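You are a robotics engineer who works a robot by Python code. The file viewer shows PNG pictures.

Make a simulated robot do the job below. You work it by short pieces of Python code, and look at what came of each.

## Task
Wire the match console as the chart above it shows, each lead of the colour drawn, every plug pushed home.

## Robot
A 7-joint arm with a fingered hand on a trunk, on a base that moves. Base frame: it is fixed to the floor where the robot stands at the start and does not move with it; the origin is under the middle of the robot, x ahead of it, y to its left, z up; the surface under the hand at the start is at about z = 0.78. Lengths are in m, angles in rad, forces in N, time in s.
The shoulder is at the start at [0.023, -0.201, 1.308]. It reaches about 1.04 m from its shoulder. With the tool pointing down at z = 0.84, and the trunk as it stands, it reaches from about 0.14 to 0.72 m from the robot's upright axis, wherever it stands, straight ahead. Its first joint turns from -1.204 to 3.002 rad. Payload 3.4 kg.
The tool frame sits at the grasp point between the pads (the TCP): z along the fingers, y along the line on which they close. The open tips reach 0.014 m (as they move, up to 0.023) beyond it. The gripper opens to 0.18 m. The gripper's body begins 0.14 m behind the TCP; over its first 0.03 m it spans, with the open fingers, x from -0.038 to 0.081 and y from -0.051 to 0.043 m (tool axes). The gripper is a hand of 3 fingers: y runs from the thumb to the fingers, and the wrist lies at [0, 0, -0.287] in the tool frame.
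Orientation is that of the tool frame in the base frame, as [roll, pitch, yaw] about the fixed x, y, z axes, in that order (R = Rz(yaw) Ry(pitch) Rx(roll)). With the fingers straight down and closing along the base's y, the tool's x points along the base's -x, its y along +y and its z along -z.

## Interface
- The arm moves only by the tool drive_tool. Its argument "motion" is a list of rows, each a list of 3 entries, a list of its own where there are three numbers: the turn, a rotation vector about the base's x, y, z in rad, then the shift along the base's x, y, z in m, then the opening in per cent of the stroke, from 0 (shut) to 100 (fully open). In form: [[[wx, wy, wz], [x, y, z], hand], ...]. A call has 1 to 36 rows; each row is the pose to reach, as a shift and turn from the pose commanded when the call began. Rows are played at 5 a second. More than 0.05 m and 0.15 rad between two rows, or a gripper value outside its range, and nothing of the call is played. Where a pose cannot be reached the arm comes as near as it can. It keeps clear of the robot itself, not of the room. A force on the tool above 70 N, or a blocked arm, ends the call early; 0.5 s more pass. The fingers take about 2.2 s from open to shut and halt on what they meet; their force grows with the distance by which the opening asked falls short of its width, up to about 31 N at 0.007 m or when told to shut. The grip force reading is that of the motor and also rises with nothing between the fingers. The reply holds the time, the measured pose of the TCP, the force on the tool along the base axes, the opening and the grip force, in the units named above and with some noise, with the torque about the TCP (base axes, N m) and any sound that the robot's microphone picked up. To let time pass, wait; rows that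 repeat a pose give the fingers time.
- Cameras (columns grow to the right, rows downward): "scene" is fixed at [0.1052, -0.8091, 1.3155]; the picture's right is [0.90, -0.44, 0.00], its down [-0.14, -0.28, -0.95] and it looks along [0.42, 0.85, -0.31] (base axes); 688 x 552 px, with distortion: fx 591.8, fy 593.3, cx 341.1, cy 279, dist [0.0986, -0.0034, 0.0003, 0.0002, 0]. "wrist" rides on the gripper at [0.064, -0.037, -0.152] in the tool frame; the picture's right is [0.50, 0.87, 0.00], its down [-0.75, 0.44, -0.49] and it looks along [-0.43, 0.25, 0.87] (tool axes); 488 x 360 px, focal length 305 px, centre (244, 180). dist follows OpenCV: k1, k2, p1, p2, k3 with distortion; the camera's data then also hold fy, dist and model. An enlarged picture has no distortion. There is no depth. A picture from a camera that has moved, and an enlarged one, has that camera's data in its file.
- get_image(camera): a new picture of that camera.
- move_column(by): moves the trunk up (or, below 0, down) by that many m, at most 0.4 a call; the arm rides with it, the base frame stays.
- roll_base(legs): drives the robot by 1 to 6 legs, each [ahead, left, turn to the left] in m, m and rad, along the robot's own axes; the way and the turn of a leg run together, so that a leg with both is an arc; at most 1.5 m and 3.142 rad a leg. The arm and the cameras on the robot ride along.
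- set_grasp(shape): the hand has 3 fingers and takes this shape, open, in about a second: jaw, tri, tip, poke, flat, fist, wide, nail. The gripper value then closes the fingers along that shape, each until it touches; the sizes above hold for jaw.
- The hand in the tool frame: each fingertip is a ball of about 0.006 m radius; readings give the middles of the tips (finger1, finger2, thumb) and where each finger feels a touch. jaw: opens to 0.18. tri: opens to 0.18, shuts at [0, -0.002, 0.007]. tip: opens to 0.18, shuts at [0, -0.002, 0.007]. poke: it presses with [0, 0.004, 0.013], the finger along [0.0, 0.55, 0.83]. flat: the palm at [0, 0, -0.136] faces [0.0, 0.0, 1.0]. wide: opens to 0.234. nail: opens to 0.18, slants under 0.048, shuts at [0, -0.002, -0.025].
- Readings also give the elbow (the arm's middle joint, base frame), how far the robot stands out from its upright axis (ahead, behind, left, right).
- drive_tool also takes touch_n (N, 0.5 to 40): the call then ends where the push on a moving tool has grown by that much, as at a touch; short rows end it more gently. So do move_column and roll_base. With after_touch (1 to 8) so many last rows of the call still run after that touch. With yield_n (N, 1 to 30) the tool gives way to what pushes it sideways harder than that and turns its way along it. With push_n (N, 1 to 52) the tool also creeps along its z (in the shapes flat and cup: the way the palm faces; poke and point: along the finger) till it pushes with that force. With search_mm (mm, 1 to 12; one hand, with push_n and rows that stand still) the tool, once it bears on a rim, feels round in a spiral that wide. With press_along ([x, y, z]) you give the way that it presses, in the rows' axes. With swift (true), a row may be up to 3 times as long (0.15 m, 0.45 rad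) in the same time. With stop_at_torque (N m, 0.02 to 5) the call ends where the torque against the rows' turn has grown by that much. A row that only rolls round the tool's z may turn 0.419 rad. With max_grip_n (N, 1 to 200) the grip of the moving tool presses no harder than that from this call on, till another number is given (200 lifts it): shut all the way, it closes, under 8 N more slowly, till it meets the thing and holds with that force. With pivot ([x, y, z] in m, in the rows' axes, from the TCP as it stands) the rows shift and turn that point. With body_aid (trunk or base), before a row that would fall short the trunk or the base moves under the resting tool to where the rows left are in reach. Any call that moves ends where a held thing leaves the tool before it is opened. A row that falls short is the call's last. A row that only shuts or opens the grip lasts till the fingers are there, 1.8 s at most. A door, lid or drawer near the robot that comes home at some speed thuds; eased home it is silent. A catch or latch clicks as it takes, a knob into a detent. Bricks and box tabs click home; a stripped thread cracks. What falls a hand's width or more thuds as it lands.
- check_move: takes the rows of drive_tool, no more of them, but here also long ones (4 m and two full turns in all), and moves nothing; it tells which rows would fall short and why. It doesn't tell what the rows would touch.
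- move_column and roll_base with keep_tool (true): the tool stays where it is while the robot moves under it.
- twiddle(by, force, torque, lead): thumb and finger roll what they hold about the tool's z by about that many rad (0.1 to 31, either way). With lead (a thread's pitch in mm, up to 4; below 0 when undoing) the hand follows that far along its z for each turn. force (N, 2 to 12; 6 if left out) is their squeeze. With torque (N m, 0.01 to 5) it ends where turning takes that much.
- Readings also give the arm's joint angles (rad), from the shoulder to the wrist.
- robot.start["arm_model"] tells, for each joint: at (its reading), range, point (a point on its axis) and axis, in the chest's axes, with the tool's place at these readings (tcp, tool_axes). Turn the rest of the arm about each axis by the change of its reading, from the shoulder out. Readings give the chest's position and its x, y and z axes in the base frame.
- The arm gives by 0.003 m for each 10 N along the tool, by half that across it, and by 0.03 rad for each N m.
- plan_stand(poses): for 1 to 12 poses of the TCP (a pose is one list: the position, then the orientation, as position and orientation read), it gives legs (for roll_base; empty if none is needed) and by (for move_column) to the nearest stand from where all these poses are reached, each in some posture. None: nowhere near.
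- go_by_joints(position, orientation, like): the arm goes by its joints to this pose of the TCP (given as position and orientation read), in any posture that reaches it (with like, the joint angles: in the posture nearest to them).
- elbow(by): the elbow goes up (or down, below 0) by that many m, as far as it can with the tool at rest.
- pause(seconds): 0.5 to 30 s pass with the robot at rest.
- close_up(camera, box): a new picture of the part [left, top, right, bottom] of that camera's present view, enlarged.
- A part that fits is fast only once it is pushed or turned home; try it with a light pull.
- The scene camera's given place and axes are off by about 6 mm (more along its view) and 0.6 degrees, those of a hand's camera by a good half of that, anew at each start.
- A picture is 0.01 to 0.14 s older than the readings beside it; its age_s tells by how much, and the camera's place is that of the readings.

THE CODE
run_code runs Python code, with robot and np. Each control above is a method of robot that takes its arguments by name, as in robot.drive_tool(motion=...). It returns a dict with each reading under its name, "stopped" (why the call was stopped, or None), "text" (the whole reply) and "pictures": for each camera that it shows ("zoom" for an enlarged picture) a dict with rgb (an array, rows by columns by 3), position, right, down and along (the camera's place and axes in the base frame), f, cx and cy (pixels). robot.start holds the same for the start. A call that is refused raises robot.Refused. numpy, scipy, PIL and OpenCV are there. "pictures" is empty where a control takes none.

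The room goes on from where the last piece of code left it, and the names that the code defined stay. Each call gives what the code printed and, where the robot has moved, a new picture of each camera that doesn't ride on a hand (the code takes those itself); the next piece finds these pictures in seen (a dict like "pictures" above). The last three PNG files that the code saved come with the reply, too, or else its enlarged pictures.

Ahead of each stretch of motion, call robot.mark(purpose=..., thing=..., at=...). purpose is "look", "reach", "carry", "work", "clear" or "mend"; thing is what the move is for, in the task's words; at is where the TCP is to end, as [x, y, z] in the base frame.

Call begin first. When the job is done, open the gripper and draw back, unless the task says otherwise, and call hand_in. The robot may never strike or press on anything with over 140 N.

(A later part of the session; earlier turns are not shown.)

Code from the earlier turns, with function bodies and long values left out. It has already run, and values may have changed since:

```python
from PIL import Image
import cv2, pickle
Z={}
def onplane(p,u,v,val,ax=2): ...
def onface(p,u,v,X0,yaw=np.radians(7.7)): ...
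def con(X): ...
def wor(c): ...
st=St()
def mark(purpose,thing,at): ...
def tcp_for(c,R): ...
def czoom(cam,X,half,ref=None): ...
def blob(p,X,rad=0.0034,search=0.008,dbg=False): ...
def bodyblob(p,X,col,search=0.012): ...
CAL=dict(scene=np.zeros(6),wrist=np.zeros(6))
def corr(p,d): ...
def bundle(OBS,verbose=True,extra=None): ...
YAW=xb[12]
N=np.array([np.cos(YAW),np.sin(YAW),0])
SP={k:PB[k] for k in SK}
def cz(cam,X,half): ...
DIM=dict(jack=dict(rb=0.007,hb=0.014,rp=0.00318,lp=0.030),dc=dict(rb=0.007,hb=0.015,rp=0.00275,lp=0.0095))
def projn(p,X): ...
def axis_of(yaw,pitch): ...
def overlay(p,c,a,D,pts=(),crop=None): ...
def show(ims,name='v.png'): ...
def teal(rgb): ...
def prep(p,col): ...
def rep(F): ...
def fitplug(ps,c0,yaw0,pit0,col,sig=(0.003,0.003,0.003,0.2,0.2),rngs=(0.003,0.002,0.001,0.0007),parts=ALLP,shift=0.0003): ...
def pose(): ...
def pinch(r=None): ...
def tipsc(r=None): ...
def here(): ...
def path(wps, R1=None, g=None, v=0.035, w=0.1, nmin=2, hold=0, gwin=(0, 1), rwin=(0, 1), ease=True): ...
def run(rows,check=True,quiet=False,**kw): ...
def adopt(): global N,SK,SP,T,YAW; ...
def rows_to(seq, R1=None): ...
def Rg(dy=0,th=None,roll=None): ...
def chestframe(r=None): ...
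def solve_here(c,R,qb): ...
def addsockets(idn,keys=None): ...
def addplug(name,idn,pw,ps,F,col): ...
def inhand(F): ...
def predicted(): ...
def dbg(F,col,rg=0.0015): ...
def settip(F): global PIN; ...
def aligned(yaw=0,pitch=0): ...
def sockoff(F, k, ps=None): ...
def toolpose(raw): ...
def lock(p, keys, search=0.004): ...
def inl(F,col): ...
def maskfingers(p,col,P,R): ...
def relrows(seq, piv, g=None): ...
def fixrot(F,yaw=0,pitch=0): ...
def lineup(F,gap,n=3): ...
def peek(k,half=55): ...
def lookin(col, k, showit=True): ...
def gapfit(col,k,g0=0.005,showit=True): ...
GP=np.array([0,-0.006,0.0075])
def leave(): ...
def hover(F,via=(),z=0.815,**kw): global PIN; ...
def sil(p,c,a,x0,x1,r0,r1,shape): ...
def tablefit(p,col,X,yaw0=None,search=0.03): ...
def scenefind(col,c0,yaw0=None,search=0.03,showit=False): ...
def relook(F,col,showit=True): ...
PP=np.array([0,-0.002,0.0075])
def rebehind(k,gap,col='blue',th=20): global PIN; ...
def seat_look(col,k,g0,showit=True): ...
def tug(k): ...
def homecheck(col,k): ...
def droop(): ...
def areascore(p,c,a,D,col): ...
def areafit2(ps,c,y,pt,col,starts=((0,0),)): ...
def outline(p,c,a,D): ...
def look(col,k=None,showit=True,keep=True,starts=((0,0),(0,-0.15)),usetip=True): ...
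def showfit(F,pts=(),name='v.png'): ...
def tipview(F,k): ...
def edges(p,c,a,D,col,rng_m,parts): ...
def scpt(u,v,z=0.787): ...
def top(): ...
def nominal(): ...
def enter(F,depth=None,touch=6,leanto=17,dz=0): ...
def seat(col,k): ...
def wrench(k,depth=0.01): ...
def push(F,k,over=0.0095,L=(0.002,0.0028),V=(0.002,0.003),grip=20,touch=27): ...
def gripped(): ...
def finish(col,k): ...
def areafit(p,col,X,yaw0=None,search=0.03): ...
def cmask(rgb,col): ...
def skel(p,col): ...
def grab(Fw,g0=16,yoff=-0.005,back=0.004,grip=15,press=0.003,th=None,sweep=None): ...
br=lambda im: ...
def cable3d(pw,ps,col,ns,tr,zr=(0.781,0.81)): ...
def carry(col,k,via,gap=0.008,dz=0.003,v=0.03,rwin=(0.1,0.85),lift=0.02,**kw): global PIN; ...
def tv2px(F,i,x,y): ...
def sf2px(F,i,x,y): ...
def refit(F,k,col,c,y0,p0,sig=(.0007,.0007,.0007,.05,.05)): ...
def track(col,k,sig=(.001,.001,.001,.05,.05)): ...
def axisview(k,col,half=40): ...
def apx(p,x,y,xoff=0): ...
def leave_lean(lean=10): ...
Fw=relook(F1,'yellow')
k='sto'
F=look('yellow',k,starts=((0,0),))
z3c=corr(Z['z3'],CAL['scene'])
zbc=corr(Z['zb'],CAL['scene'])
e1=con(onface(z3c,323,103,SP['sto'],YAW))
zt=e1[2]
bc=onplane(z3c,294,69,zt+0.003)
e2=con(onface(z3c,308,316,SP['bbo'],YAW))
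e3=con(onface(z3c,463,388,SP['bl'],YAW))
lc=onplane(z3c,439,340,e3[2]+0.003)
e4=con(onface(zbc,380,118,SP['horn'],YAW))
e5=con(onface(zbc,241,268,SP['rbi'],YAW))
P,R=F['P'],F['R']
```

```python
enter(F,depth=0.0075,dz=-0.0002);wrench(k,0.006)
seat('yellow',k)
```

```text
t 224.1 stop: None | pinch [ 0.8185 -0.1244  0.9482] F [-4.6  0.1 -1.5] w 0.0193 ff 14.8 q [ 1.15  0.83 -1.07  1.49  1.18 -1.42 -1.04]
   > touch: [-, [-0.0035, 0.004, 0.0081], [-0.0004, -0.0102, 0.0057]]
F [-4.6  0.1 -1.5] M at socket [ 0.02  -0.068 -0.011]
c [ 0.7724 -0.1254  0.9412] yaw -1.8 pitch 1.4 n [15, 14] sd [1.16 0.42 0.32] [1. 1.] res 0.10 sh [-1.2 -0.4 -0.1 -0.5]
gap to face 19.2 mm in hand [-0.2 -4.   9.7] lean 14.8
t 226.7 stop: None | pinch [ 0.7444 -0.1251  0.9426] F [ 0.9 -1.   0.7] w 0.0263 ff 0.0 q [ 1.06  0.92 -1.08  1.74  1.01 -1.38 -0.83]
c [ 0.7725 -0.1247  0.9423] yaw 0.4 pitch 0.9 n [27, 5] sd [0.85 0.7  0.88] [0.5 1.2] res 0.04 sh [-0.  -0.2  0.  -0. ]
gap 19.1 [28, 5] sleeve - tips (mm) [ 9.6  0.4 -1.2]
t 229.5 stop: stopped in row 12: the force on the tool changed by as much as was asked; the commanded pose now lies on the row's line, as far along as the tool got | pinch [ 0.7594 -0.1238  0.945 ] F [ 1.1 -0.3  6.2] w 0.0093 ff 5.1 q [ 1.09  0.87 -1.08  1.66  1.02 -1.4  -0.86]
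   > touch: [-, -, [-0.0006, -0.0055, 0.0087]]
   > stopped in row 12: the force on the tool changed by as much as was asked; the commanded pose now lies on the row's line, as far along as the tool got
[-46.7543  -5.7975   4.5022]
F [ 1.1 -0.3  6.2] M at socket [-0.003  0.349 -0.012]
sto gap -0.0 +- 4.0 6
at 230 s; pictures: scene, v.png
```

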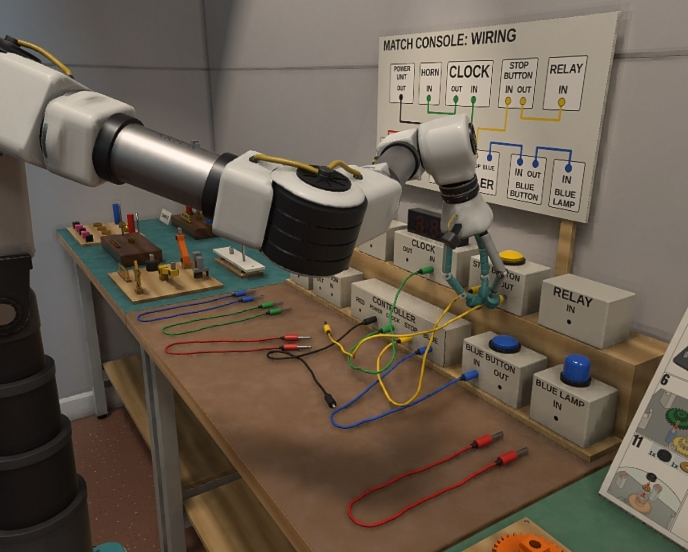

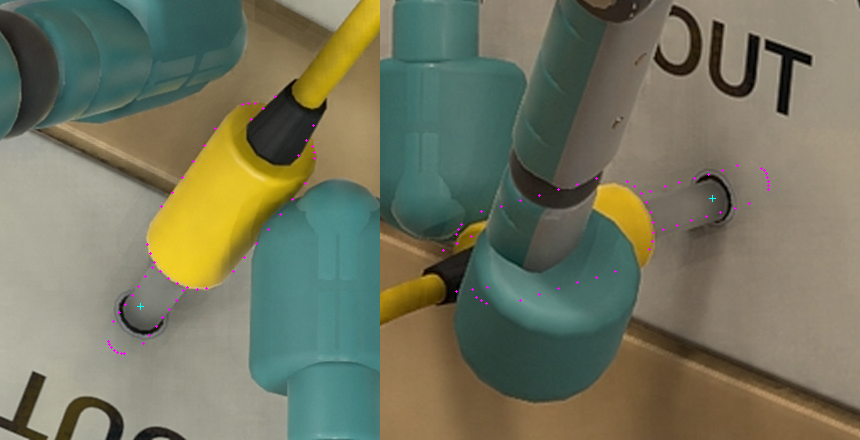

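```python
import inspect
names=[k for k,v in globals().items() if callable(v) and getattr(v,'__module__',None) in (None,'__main__','builtins') and hasattr(v,'__code__')]
print(names)
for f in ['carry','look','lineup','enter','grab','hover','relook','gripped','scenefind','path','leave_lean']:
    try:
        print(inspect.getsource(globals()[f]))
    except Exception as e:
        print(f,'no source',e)
k='sto';col='yellow'
axisview(k,col)
print(st.r['text'])
```

```text
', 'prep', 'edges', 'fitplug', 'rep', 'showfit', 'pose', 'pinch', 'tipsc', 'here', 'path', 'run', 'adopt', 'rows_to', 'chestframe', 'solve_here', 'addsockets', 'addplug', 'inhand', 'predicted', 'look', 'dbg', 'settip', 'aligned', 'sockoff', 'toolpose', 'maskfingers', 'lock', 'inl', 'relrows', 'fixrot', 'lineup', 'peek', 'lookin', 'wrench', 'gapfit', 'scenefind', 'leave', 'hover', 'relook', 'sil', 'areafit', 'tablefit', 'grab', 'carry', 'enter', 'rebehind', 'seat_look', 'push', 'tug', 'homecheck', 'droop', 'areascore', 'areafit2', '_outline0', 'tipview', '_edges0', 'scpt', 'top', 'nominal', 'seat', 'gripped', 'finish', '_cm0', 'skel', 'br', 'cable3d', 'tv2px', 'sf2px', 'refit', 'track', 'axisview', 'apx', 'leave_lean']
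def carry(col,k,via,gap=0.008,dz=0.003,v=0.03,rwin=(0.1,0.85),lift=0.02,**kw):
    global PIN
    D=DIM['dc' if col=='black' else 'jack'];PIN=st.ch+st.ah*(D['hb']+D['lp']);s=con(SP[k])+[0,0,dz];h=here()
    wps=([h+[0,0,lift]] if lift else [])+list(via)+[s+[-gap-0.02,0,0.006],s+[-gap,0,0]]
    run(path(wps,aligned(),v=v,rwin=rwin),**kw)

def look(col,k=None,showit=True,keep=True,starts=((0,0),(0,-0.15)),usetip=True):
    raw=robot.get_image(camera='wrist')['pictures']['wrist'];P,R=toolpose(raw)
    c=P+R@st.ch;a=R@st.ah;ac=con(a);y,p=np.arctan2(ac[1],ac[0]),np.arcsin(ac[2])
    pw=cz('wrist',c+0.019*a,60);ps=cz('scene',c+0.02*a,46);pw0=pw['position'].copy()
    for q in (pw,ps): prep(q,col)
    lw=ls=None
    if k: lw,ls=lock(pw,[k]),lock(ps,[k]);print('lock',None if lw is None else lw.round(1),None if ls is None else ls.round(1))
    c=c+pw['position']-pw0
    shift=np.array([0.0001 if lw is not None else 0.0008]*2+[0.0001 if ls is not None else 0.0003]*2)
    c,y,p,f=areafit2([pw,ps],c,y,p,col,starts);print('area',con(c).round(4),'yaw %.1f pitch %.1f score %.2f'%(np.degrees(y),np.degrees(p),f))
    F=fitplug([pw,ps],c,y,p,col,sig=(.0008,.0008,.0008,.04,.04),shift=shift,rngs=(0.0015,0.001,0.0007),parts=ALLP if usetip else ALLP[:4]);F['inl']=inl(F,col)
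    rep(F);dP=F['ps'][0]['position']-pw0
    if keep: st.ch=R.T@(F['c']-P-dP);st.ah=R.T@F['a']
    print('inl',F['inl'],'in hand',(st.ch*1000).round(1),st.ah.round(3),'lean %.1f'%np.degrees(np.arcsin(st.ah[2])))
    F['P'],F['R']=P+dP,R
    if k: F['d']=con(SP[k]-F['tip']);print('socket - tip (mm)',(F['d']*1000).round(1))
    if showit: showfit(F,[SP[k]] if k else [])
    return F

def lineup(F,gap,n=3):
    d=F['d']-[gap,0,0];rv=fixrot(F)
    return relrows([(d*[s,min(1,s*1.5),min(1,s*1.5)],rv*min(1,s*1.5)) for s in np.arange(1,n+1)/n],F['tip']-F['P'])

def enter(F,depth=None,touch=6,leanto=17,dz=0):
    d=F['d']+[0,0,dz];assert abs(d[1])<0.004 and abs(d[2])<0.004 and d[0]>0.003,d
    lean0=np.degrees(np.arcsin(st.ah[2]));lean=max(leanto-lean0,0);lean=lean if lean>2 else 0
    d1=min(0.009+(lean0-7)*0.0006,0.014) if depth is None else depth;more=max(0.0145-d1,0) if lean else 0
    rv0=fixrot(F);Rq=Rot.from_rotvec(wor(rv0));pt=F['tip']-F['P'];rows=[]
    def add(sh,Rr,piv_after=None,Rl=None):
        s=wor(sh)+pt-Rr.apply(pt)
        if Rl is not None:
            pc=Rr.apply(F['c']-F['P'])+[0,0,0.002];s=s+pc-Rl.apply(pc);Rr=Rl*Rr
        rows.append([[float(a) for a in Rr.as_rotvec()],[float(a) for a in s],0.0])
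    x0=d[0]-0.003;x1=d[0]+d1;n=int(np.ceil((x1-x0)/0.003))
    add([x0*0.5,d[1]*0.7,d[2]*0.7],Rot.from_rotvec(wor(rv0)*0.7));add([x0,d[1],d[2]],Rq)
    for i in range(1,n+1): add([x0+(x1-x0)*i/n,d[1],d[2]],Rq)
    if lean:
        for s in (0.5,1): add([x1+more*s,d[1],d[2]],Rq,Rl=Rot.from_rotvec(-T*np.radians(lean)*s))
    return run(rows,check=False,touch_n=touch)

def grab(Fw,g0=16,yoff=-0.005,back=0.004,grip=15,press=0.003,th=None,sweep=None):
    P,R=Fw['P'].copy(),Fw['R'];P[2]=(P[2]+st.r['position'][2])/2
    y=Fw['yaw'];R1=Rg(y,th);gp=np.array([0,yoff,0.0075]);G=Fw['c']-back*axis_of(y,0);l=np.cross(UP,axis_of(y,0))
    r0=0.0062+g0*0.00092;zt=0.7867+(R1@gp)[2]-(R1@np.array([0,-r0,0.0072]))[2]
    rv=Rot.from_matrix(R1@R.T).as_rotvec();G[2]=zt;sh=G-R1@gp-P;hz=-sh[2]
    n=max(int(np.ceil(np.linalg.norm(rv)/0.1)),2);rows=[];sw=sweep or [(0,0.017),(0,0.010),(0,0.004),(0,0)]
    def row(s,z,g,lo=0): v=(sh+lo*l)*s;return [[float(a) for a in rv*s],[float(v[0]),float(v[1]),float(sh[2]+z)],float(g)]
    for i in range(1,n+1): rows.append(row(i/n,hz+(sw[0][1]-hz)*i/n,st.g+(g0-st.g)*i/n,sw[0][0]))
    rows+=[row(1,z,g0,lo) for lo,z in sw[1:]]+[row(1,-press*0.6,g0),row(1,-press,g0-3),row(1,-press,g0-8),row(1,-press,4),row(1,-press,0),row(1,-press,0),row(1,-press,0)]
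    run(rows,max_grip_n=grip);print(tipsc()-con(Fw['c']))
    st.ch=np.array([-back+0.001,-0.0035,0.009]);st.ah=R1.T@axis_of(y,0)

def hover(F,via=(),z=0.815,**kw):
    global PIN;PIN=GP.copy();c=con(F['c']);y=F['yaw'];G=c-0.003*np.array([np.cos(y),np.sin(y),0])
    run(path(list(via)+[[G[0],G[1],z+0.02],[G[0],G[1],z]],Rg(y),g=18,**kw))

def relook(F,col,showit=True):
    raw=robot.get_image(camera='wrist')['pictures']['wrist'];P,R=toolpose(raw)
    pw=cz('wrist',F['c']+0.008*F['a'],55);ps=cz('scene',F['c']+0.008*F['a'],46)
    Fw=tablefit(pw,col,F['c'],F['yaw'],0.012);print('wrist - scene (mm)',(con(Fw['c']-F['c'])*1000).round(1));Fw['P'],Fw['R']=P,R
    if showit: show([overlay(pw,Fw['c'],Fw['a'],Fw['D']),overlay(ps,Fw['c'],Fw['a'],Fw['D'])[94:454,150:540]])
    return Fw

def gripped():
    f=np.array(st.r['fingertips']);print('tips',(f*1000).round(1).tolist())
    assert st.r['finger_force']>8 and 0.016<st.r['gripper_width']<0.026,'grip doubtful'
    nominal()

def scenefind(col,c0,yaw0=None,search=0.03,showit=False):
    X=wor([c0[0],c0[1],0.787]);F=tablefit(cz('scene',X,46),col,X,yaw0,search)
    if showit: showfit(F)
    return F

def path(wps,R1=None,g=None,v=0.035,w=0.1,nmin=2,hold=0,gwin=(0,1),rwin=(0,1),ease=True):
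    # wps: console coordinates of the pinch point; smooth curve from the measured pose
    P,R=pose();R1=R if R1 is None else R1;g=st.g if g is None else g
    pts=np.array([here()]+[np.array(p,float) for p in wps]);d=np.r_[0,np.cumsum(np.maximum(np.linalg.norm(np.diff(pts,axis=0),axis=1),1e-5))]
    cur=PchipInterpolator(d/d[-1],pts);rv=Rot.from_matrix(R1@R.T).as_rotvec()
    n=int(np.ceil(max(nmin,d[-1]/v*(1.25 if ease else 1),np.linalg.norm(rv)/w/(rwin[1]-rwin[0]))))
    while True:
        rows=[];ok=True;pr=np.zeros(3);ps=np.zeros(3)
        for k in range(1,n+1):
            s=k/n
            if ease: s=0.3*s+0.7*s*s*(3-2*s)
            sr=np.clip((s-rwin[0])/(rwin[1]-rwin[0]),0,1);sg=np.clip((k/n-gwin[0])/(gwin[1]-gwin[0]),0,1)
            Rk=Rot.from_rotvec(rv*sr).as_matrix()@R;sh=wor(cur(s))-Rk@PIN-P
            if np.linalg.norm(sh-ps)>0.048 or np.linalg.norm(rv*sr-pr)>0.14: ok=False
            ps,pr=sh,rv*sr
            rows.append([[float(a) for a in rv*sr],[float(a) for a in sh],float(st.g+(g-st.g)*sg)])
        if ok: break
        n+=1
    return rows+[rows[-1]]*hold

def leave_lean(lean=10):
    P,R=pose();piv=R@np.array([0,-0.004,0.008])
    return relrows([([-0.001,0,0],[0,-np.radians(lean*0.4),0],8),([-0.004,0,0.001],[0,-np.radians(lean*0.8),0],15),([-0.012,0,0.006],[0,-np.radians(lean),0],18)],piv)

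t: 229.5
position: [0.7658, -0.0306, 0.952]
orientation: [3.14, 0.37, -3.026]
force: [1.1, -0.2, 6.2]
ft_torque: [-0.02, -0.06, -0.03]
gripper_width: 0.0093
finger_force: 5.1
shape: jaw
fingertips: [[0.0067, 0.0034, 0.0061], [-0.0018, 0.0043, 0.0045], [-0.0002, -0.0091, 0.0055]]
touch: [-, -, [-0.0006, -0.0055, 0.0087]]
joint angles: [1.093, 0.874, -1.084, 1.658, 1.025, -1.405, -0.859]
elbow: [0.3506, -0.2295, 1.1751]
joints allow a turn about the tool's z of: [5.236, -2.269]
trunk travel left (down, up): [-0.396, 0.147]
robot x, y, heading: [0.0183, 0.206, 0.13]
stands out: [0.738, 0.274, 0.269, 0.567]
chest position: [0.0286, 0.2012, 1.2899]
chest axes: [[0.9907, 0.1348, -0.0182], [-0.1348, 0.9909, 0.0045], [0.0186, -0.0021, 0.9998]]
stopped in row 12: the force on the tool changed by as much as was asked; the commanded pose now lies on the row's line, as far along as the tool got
at 230 s; pictures: v.png
```

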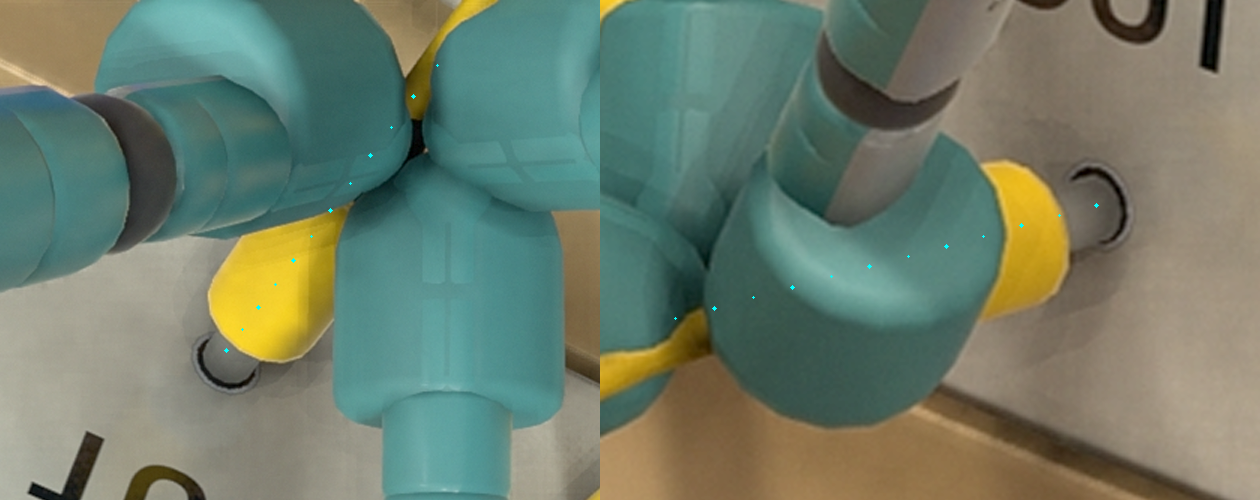

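```python
print(DIM)
mark('work','yellow lead plug into the stop OUT socket',SP[k]-0.036*N)
Z3=[0,0,0]
run(relrows([([0,0,0.002],Z3,0),([0,0,0.004],Z3,0),([0,0,0.005],Z3,0),([0,0,0.005],Z3,0),([0,0,0.005],Z3,0)],np.zeros(3)),check=False)
wrench(k);print((tipsc()-con(SP[k]))*1000)
axisview(k,col)
```

```text
{'jack': {'rb': 0.007, 'hb': 0.014, 'rp': 0.003, 'lp': 0.03}, 'dc': {'rb': 0.007, 'hb': 0.014, 'rp': 0.00275, 'lp': 0.0098}}
t 230.7 stop: None | pinch [ 0.7573 -0.1239  0.946 ] F [1.  1.3 0.5] w 0.0089 ff 4.5 q [ 1.09  0.88 -1.08  1.66  1.03 -1.41 -0.86]
   > mean force: [0.97, 0.37, 1.19]
   > touch: [-, -, [0.001, -0.0054, 0.0084]]
F [1.  0.3 1.2] M at socket [-0.019  0.086 -0.029]
[[-52.853    6.4722   3.0869]
 [-45.5928   7.0458   7.0579]
 [-48.2063  -4.7422   4.8434]]
at 231 s; pictures: scene, v.png
```

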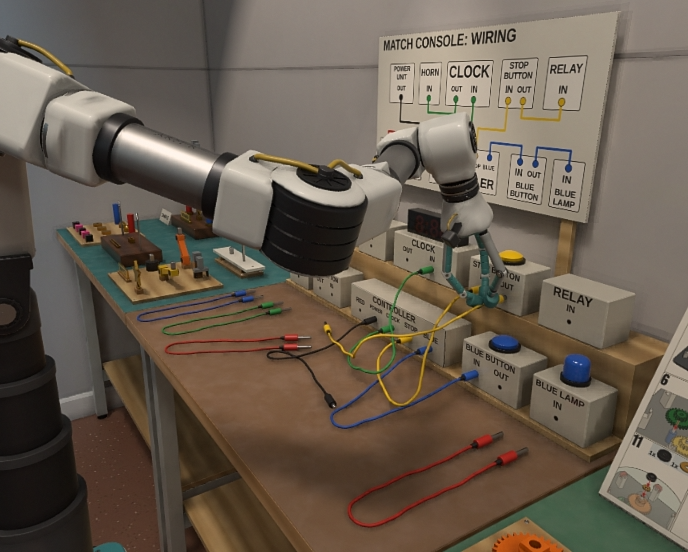

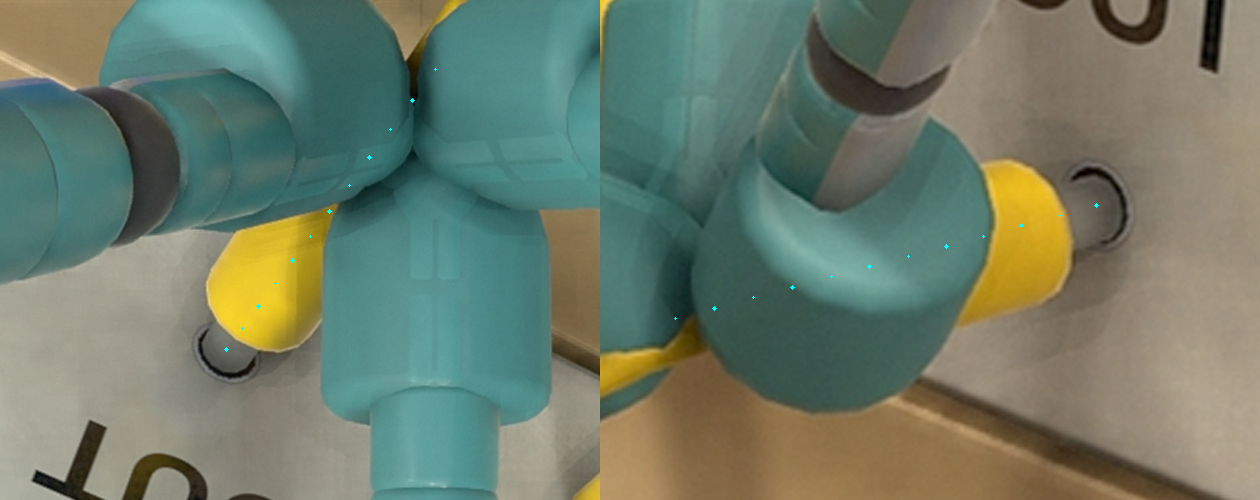

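```python
seq=[([x,0,0.0],Z3,0) for x in (0.004,0.008,0.012,0.015,0.017,0.017,0.017)]
run(relrows(seq,np.zeros(3)),check=False,touch_n=27,max_grip_n=20)
st.W=wrench(k,0.015);print((tipsc()-con(SP[k]))*1000)
axisview(k,col)
```

```text
t 232.3 stop: None | pinch [ 0.7655 -0.1249  0.9483] F [-19.1   1.8   5.4] w 0.0097 ff 5.1 q [ 1.12  0.84 -1.09  1.6   1.04 -1.42 -0.89]
   > mean force: [-17.76, -0.04, 4.79]
   > touch: [-, [-0.0015, 0.002, 0.0072], [-0.0018, -0.0071, 0.0106]]
F [-17.6   2.1   4.8] M at socket [-0.008  0.199 -0.15 ]
[[-47.1985   4.7767   4.3714]
 [-40.2333   6.0505  10.047 ]
 [-40.6448  -5.7457   8.1816]]
at 232 s; pictures: scene, v.png
```

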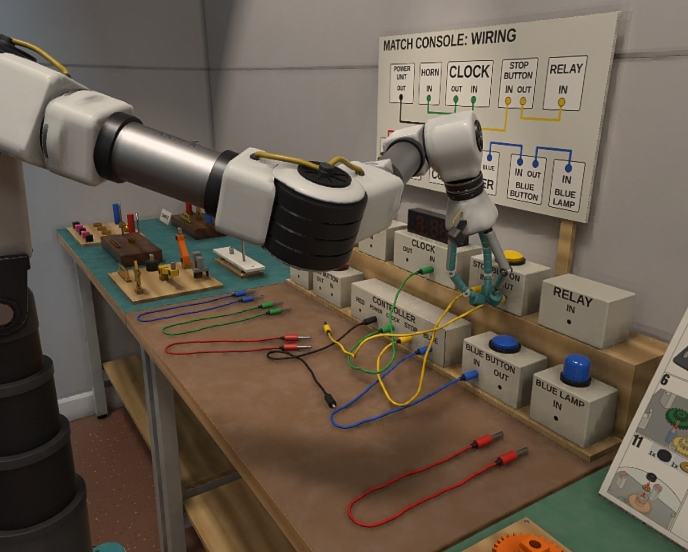

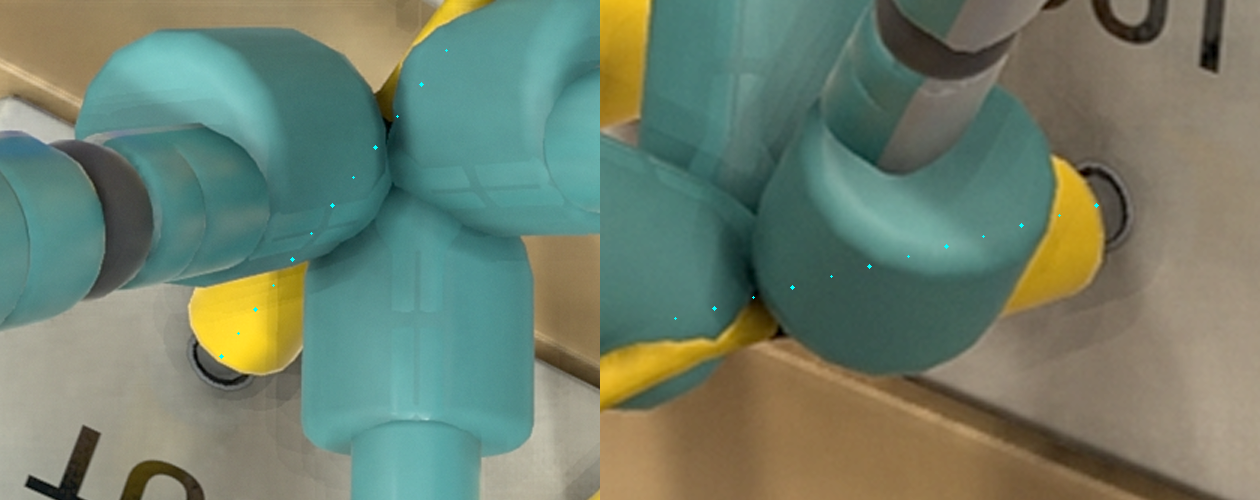

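```python
mark('mend','yellow lead plug into the stop OUT socket',SP[k]-0.048*N)
run(relrows([([-0.006,0,0],Z3,0),([-0.011,0,0],Z3,6),([-0.014,0.0003,-0.003],Z3,14),([-0.015,0.0005,-0.006],Z3,15),([-0.015,0.0005,-0.006],Z3,15)],np.zeros(3)),check=False)
PIN=PP.copy();print(PP,(here()-con(SP[k]))*1000)
F=seat_look(col,k,0.004)
```

```text
t 233.7 stop: None | pinch [ 0.7589 -0.1242  0.94  ] F [-0.5  0.5 -0.2] w 0.0274 ff 0.1 q [ 1.09  0.87 -1.08  1.66  1.02 -1.4  -0.86]
[ 0.     -0.002   0.0075] [-46.6719   0.8753  -2.4387]
c [ 0.7862 -0.1246  0.9419] yaw 0.5 pitch 1.8 n [35, 14] sd [0.79 0.66 0.45] [0.4 0.8] res 0.04 sh [-0.5 -0.2  0.  -0. ]
gap 5.4 [35, 14] sleeve - tips (mm) [ 8.9 -0.5  0.3]
at 234 s; pictures: scene, v.png
```

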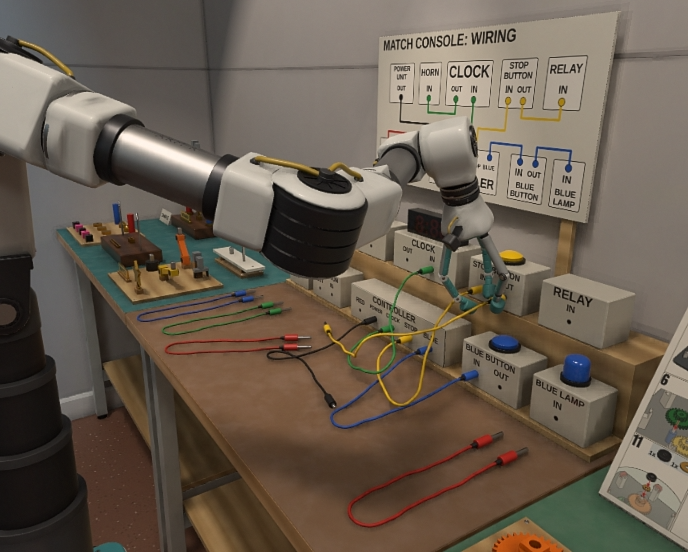

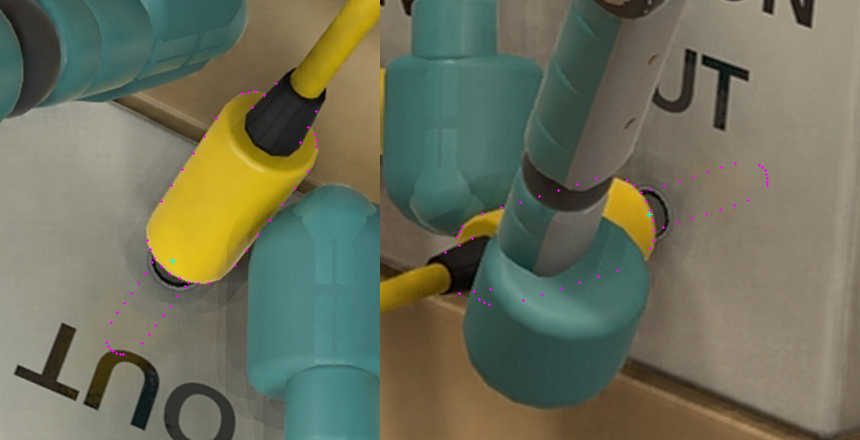

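```python
mark('work','yellow lead plug into the stop OUT socket',SP[k]-0.036*N)
ok=push(F,k,over=0.009,L=(0.0015,0.0025),V=(0.001,0.002));print(ok)
homecheck(col,k);axisview(k,col)
```

```text
t 236.9 stop: None | pinch [ 0.7732 -0.125   0.9421] F [-23.2  -1.6   3.1] w 0.0121 ff 20.0 q [ 1.12  0.82 -1.09  1.56  1.03 -1.42 -0.9 ]
   > touch: [[0.0062, 0.0023, 0.006], -, [-0.0008, -0.0059, 0.0061]]
   > heard: snap
[-33.57    -6.4933   2.21  ]
F [-23.2  -1.6   3.1] M at socket [ 0.026  0.15  -0.019]
True
sto gap -0.4 +- 0.4 9
at 237 s; pictures: scene, v.png
```

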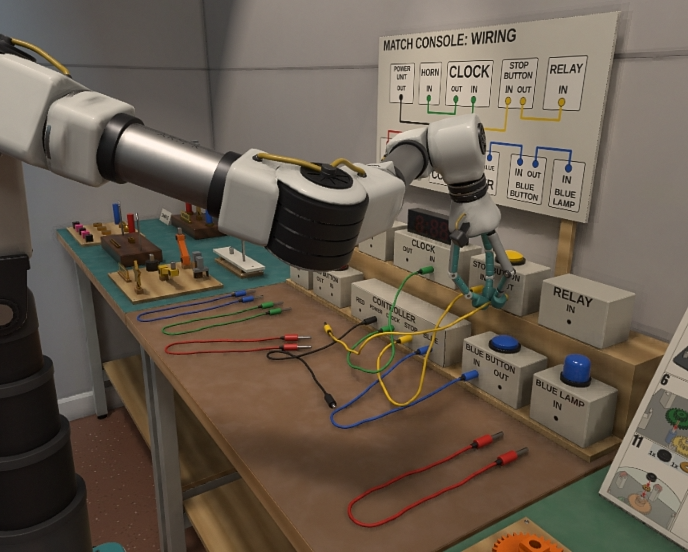

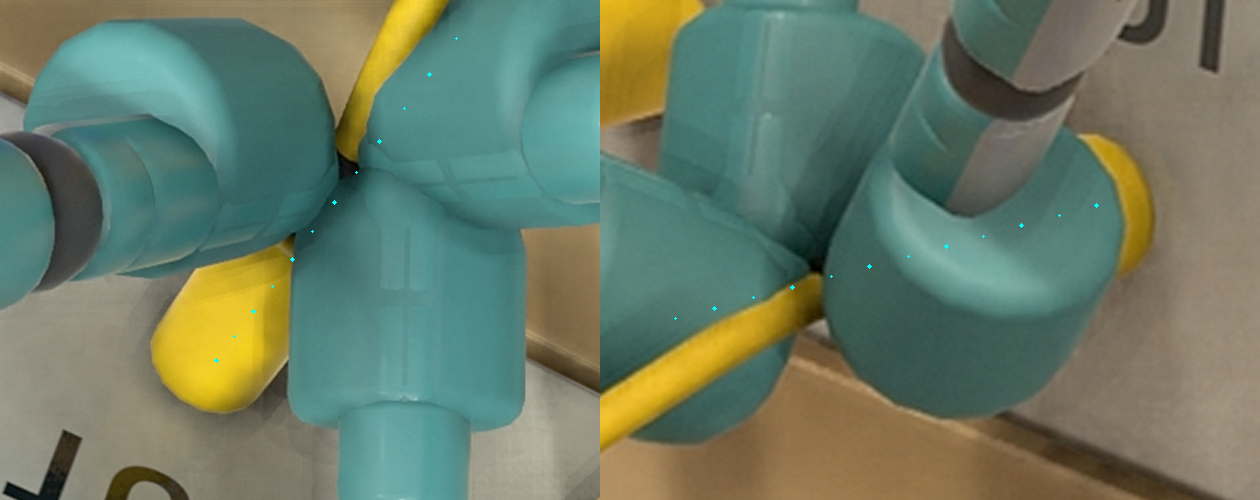

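```python
finish('yellow','sto')
top()
```

```text
t 238.0 stop: None | pinch [ 0.7701 -0.1251  0.9431] F [-0.4 -1.8  2.1] w 0.0117 ff 19.6 q [ 1.1   0.84 -1.08  1.61  1.02 -1.41 -0.88]
   > touch: [-, -, [-0.0002, -0.0052, 0.0058]]
F [-0.4 -1.8  2.1] M at socket [0.025 0.087 0.065]
t 239.3 stop: None | pinch [ 0.7643 -0.1244  0.9476] F [0.3 0.2 0.7] w 0.0345 ff 0.1 q [ 1.1   0.86 -1.07  1.64  1.03 -1.42 -0.87]
sto gap -0.4 +- 0.4 5
at 239 s; pictures: scene, top.png
```

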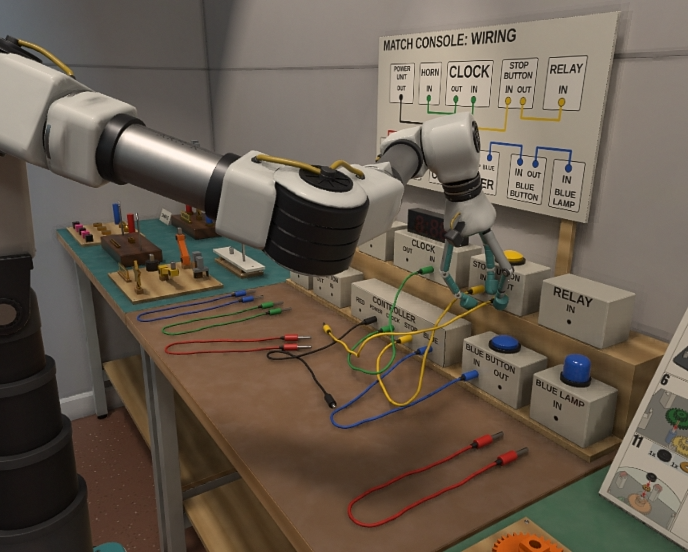

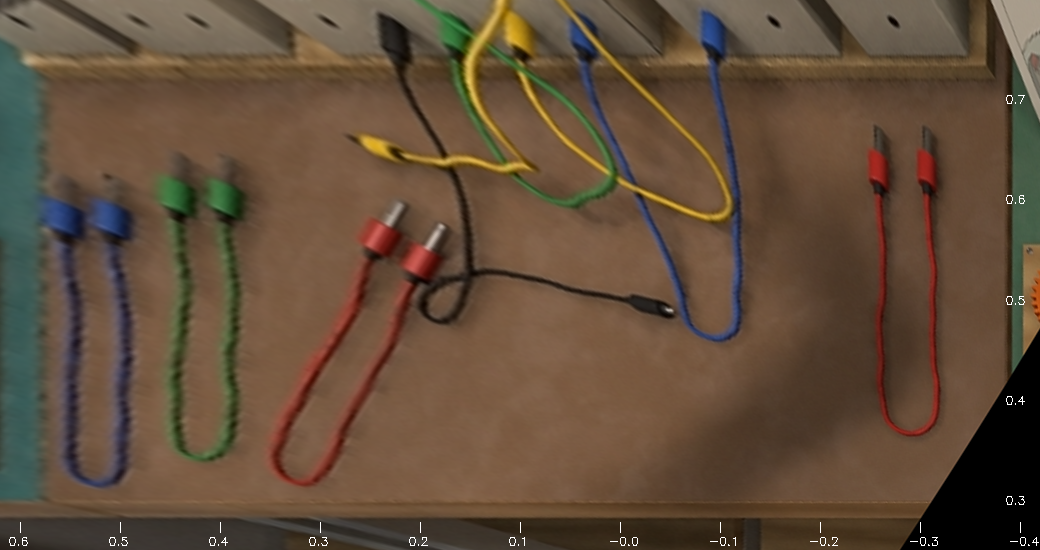

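```python
X=wor([0.64,0.22,0.79]);ps=cz('scene',X,46);Image.fromarray(br(ps['rgb'])).save('z.png')
F1=scenefind('yellow',[0.645,0.24],np.radians(65),search=0.03,showit=True);print(con(F1['c']),np.degrees(F1['yaw']))
```

```text
c [0.648  0.2278 0.787 ] yaw 68.9 pitch -0.4 n [45] sd [0.26 0.46 0.18] [0.4 0.4] res 0.11 sh [-0.  0.]
  area score 0.37 inl [44] edge-area (mm) [0.4 0.2 0. ] -0.7 deg
[0.648  0.2278 0.787 ] 68.91182078935152
at 239 s; pictures: z.png, v.png
```

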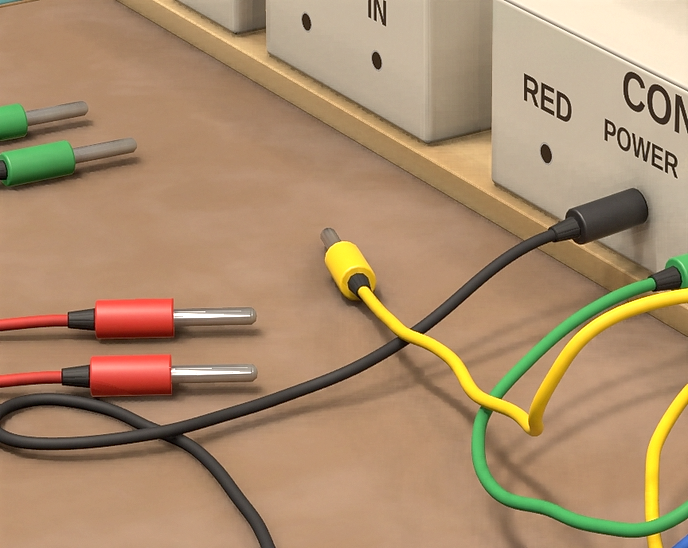

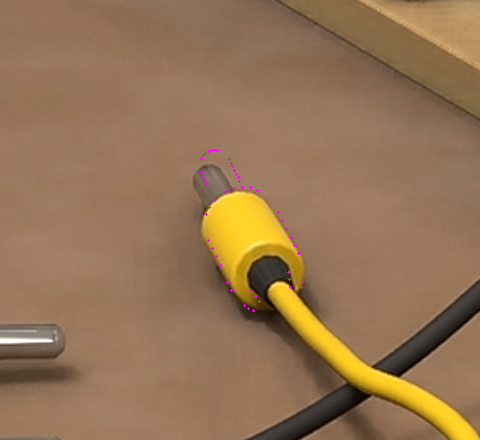

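```python
F1=fitplug([cz('scene',F1['c'],46)],F1['c']+[0,0,0.0018],F1['yaw'],-0.13,'yellow',sig=(.003,.003,.0003,.15,.02),shift=1e-6,rngs=(0.003,0.0015,0.001,0.0007));rep(F1);showfit(F1)
q0=np.array(st.r['joint angles'])
PIN=GP.copy()
for c,R in ((con(F1['c']),Rg(F1['yaw'])),(con(SP['relay'])+[-0.05,0,0],Rg(0)),(con(SP['relay'])+[-0.025,0,0],Rg(0,np.radians(22),0))):
    print(solve_here(c,R,q0))
```

```text
c [0.6457 0.2246 0.7887] yaw 70.2 pitch -4.5 n [75] sd [0.37 0.66 0.29] [0.2 0.3] res 0.05 sh [ 0. -0.]
(array([ 1.0511,  0.3567, -1.327 ,  1.4734,  1.1949, -1.3997, -1.7258]), np.float64(2.0333093440532907e-10), array([ 0.3977, -0.0982,  1.1068]))
(array([ 1.1922,  0.8474, -0.9991,  1.1537,  1.2817, -1.5084, -1.3365]), np.float64(1.0317233129499716e-09), array([ 0.3375, -0.2644,  1.2003]))
(array([ 1.1017,  0.9421, -1.0312,  1.3858,  1.13  , -1.2894, -1.1855]), np.float64(1.6241539318498247e-11), array([ 0.3049, -0.2893,  1.1888]))
at 239 s; pictures: v.png
```

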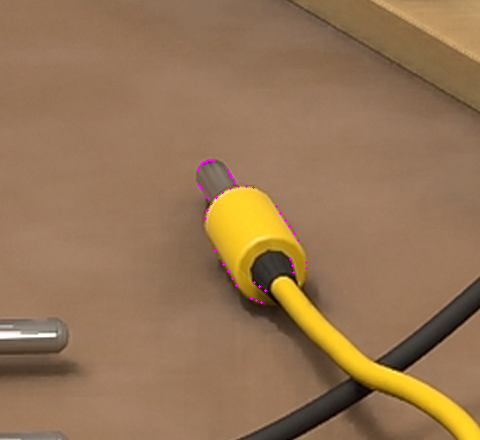

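```python
col='yellow';k='relay'
mark('reach','yellow lead, second plug',F1['c'])
PIN=GP.copy();h=here()
hover(F1,via=[h+[-0.012,0,0.035],[0.71,-0.04,1.0],[0.66,0.11,0.985],[0.645,0.205,0.90]],rwin=(0.15,0.8))
raw=robot.get_image(camera='wrist')['pictures']['wrist'];P,R=toolpose(raw)
pw=cz('wrist',F1['c']+0.008*F1['a'],55);ps=cz('scene',F1['c']+0.008*F1['a'],46)
for q in (pw,ps): maskfingers(q,col,P,R)
Fw=fitplug([pw,ps],F1['c'],F1['yaw'],F1['pitch'],col,sig=(.004,.004,.0005,.1,.04),shift=np.array([1e-5,1e-5,.002,.002]),rngs=(0.004,0.003,0.0015,0.001,0.0007));rep(Fw);showfit(Fw);Fw['P'],Fw['R']=P,R
```

```text
t 243.8 stop: None | pinch [0.6432 0.222  0.8134] F [-0.2  0.6 -0.2] w 0.0332 ff 0.1 q [ 1.08  0.38 -1.32  1.54  1.22 -1.44 -1.69]
c [0.6452 0.2268 0.7884] yaw 70.3 pitch -4.7 n [65, 42] sd [0.07 0.34 0.46] [0.1 0.3] res 0.05 sh [-0.   0.  -1.6 -0.5]
at 244 s; pictures: scene, v.png
```

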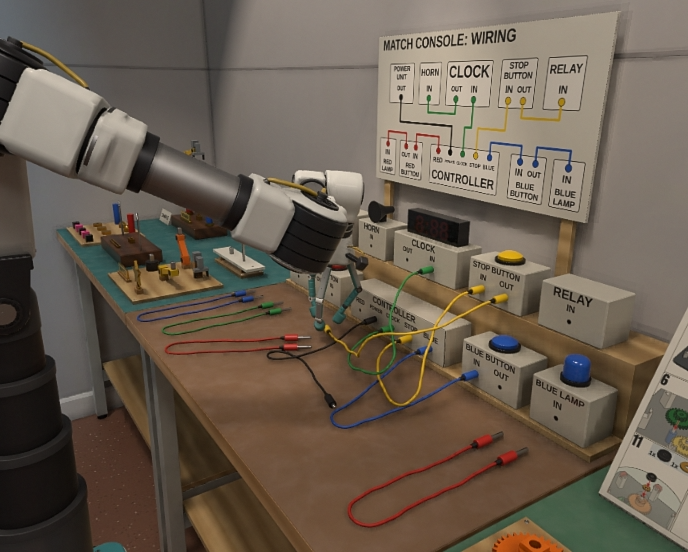

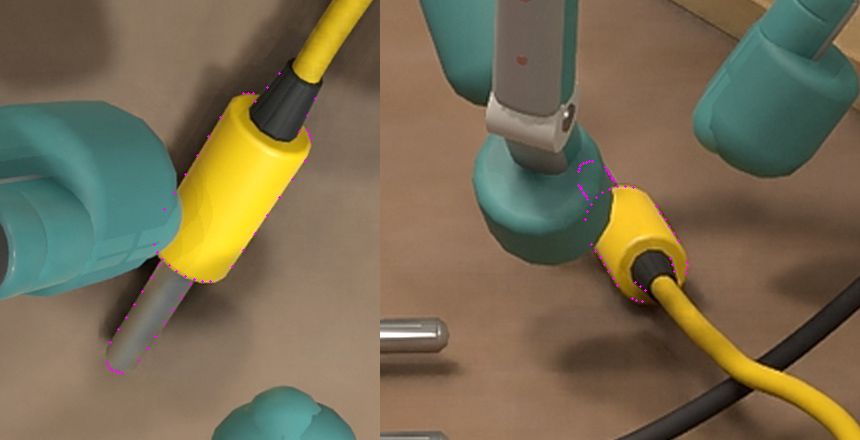

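```python
grab(Fw,back=0.004);gripped()
ps=cz('scene',Fw['c'],46);pw=cz('wrist',Fw['c'],70);show([br(pw['rgb']),br(ps['rgb'])])
```

```text
t 246.9 stop: None | pinch [0.645  0.224  0.7879] F [-1.4  0.4  4. ] w 0.0215 ff 15.1 q [ 1.05  0.36 -1.34  1.48  1.19 -1.4  -1.71]
   > mean force: [-0.06, -0.33, 3.4]
   > touch: [[0.0037, 0.0019, 0.0038], [-0.0047, 0.001, 0.0044], [0.0007, -0.0127, 0.0073]]
[[-0.0125 -0.0047  0.0031]
 [-0.0081  0.005   0.0047]
 [ 0.0106 -0.0068  0.    ]]
tips [[5.4, 5.3, 3.9], [-5.4, 4.5, 4.1], [-0.2, -17.4, 5.8]]
at 247 s; pictures: scene, v.png
```

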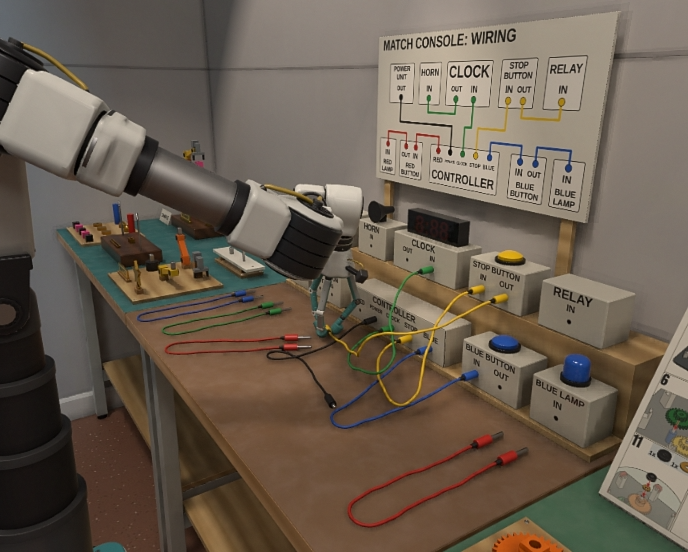

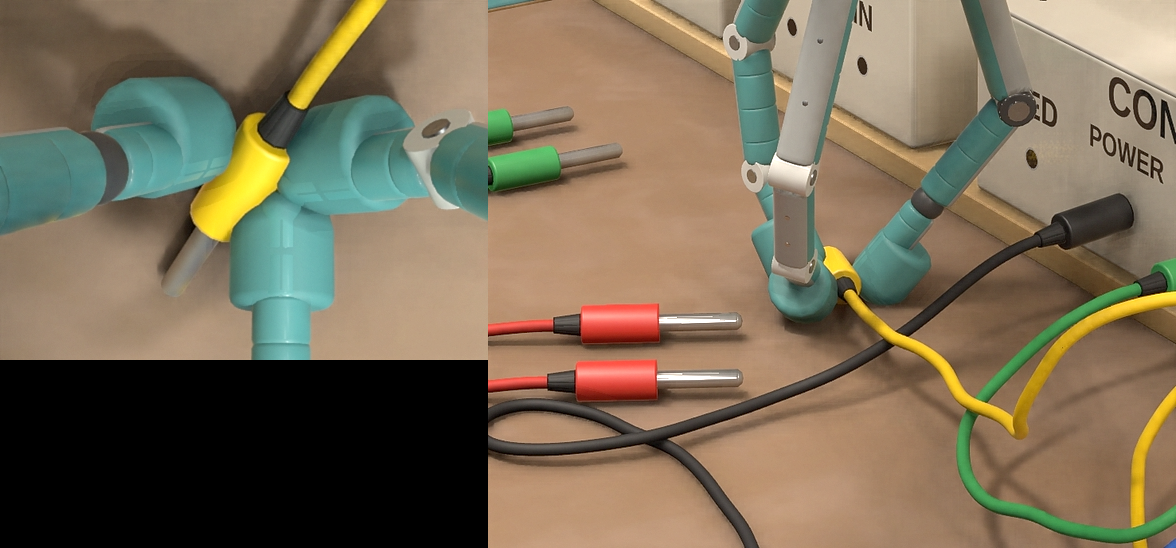

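```python
p=robot.close_up(camera='scene',box=[320,260,520,420])['pictures']['zoom'];Image.fromarray(br(p['rgb'])).save('z.png')
w=robot.get_image(camera='wrist')['pictures']['wrist'];Image.fromarray(cv2.resize(br(w['rgb']),None,fx=2,fy=2,interpolation=cv2.INTER_CUBIC)).save('w.png')
```

```text
at 247 s; pictures: z.png, w.png
```

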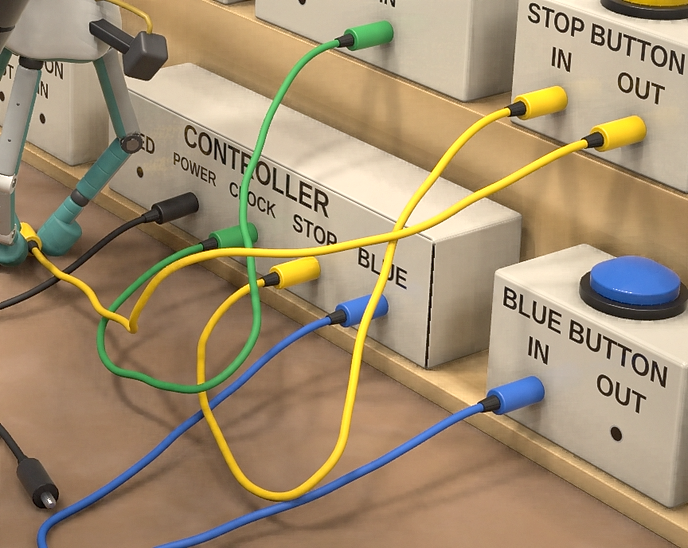

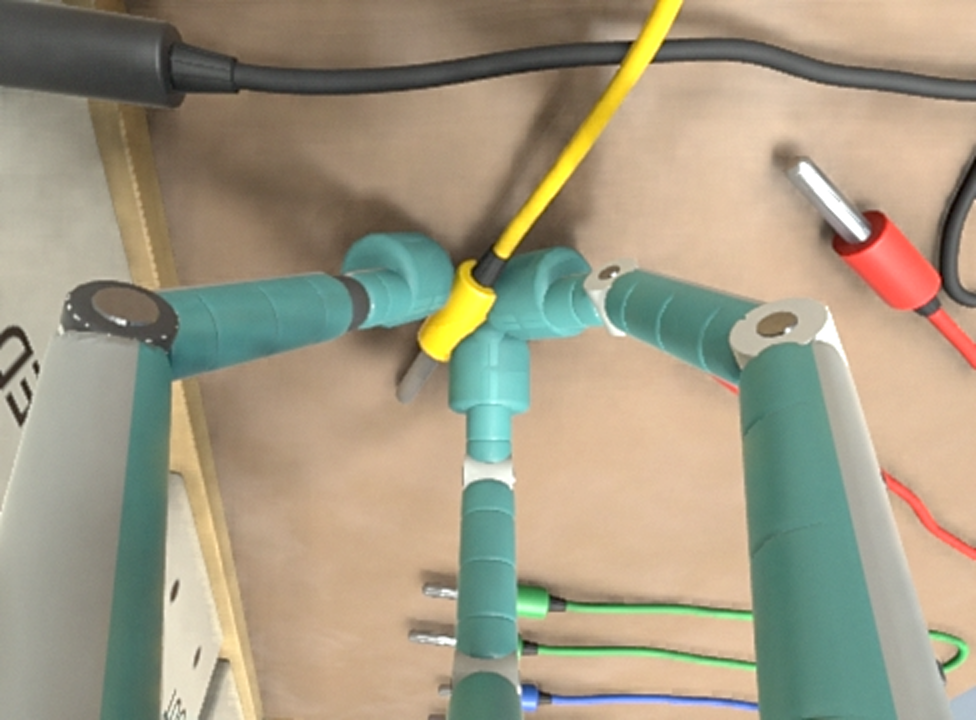

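```python
mark('carry','yellow lead, second plug to the relay IN socket',SP[k]-0.055*N)
st.ah=Rg(Fw['yaw']).T@axis_of(Fw['yaw'],np.radians(-2));print(st.ah)
carry(col,k,[[0.63,0.22,0.90],[0.585,0.06,1.04],[0.61,-0.13,1.06],[0.70,-0.25,0.99]],gap=0.010,rwin=(0.08,0.5),v=0.035)
F=look(col,k,starts=((0,0),(0,-0.15),(0,0.08)))
```

```text
[-0.9782 -0.0035  0.2077]
t 253.5 stop: None | pinch [ 0.797  -0.2578  0.9422] F [ 0.9 -0.9  0.7] w 0.0223 ff 10.6 q [ 1.13  0.89 -0.95  1.27  1.25 -1.49 -1.28]
   > touch: [[0.0071, 0.0015, 0.0042], [-0.0064, 0.0015, 0.0053], [-0.0005, -0.0131, 0.0061]]
lock [0.7 1.8] None
area [ 0.7528 -0.2597  0.9444] yaw 1.0 pitch -3.3 score 1.16
c [ 0.7531 -0.2598  0.9446] yaw 0.9 pitch -4.3 n [50, 11] sd [0.35 0.2  0.4 ] [0.2 0.4] res 0.05 sh [ 0.  -0.   0.1 -0.1]
inl [50, 13] in hand [-3.7 -5.3  7.5] [-0.959  0.011  0.282] lean 16.4
socket - tip (mm) [8.6 2.3 1.2]
at 254 s; pictures: scene, v.png
```

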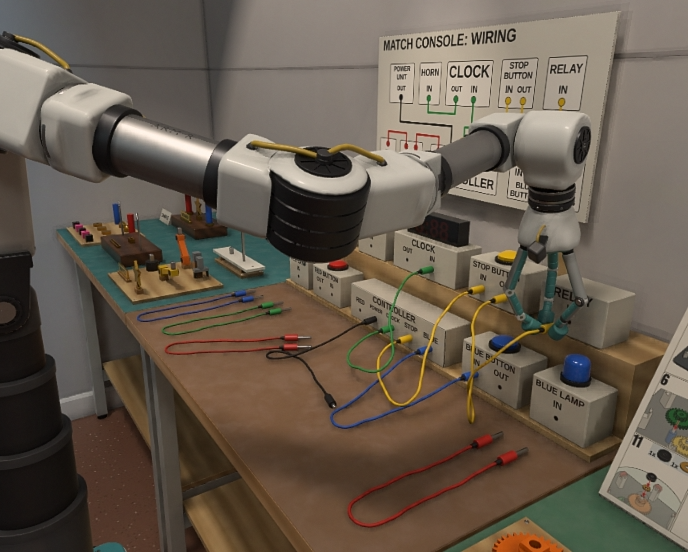

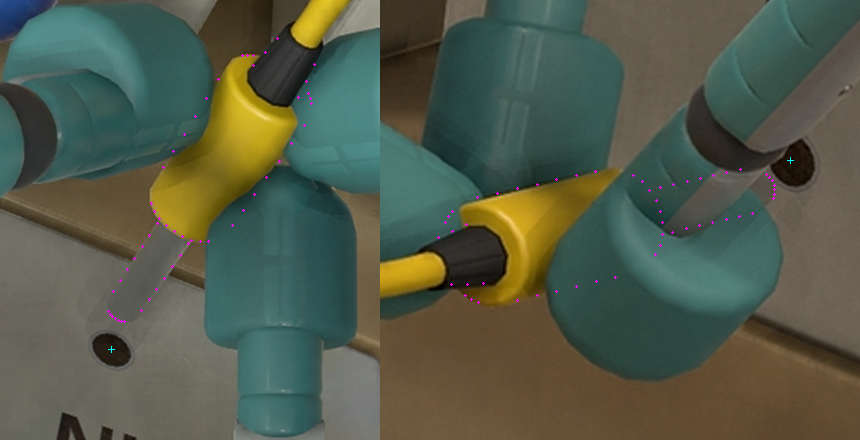

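```python
run(lineup(F,0.0062,2),check=False);F=look(col,k,starts=((0,0),));tipview(F,k)
```

```text
t 254.6 stop: None | pinch [ 0.7989 -0.2564  0.9439] F [-0.3  0.1 -0.1] w 0.0223 ff 10.4 q [ 1.1   0.96 -0.97  1.38  1.26 -1.4  -1.21]
   > touch: [[0.0067, 0.0016, 0.0036], [-0.0054, 0.0009, 0.0047], [0.0, -0.0124, 0.0061]]
lock [0.3 0.8] [0.3 0.4]
area [ 0.7554 -0.2562  0.9419] yaw 0.1 pitch -0.6 score 0.79
c [ 0.7555 -0.2564  0.9422] yaw -0.2 pitch 0.0 n [43, 14] sd [0.32 0.21 0.31] [0.3 0.4] res 0.07 sh [-0. -0. -0. -0.]
inl [43, 14] in hand [-3.7 -5.2  7.4] [-0.959  0.005  0.283] lean 16.4
socket - tip (mm) [ 6.  -0.4  0.2]
at 255 s; pictures: scene, v.png, v2.png
```

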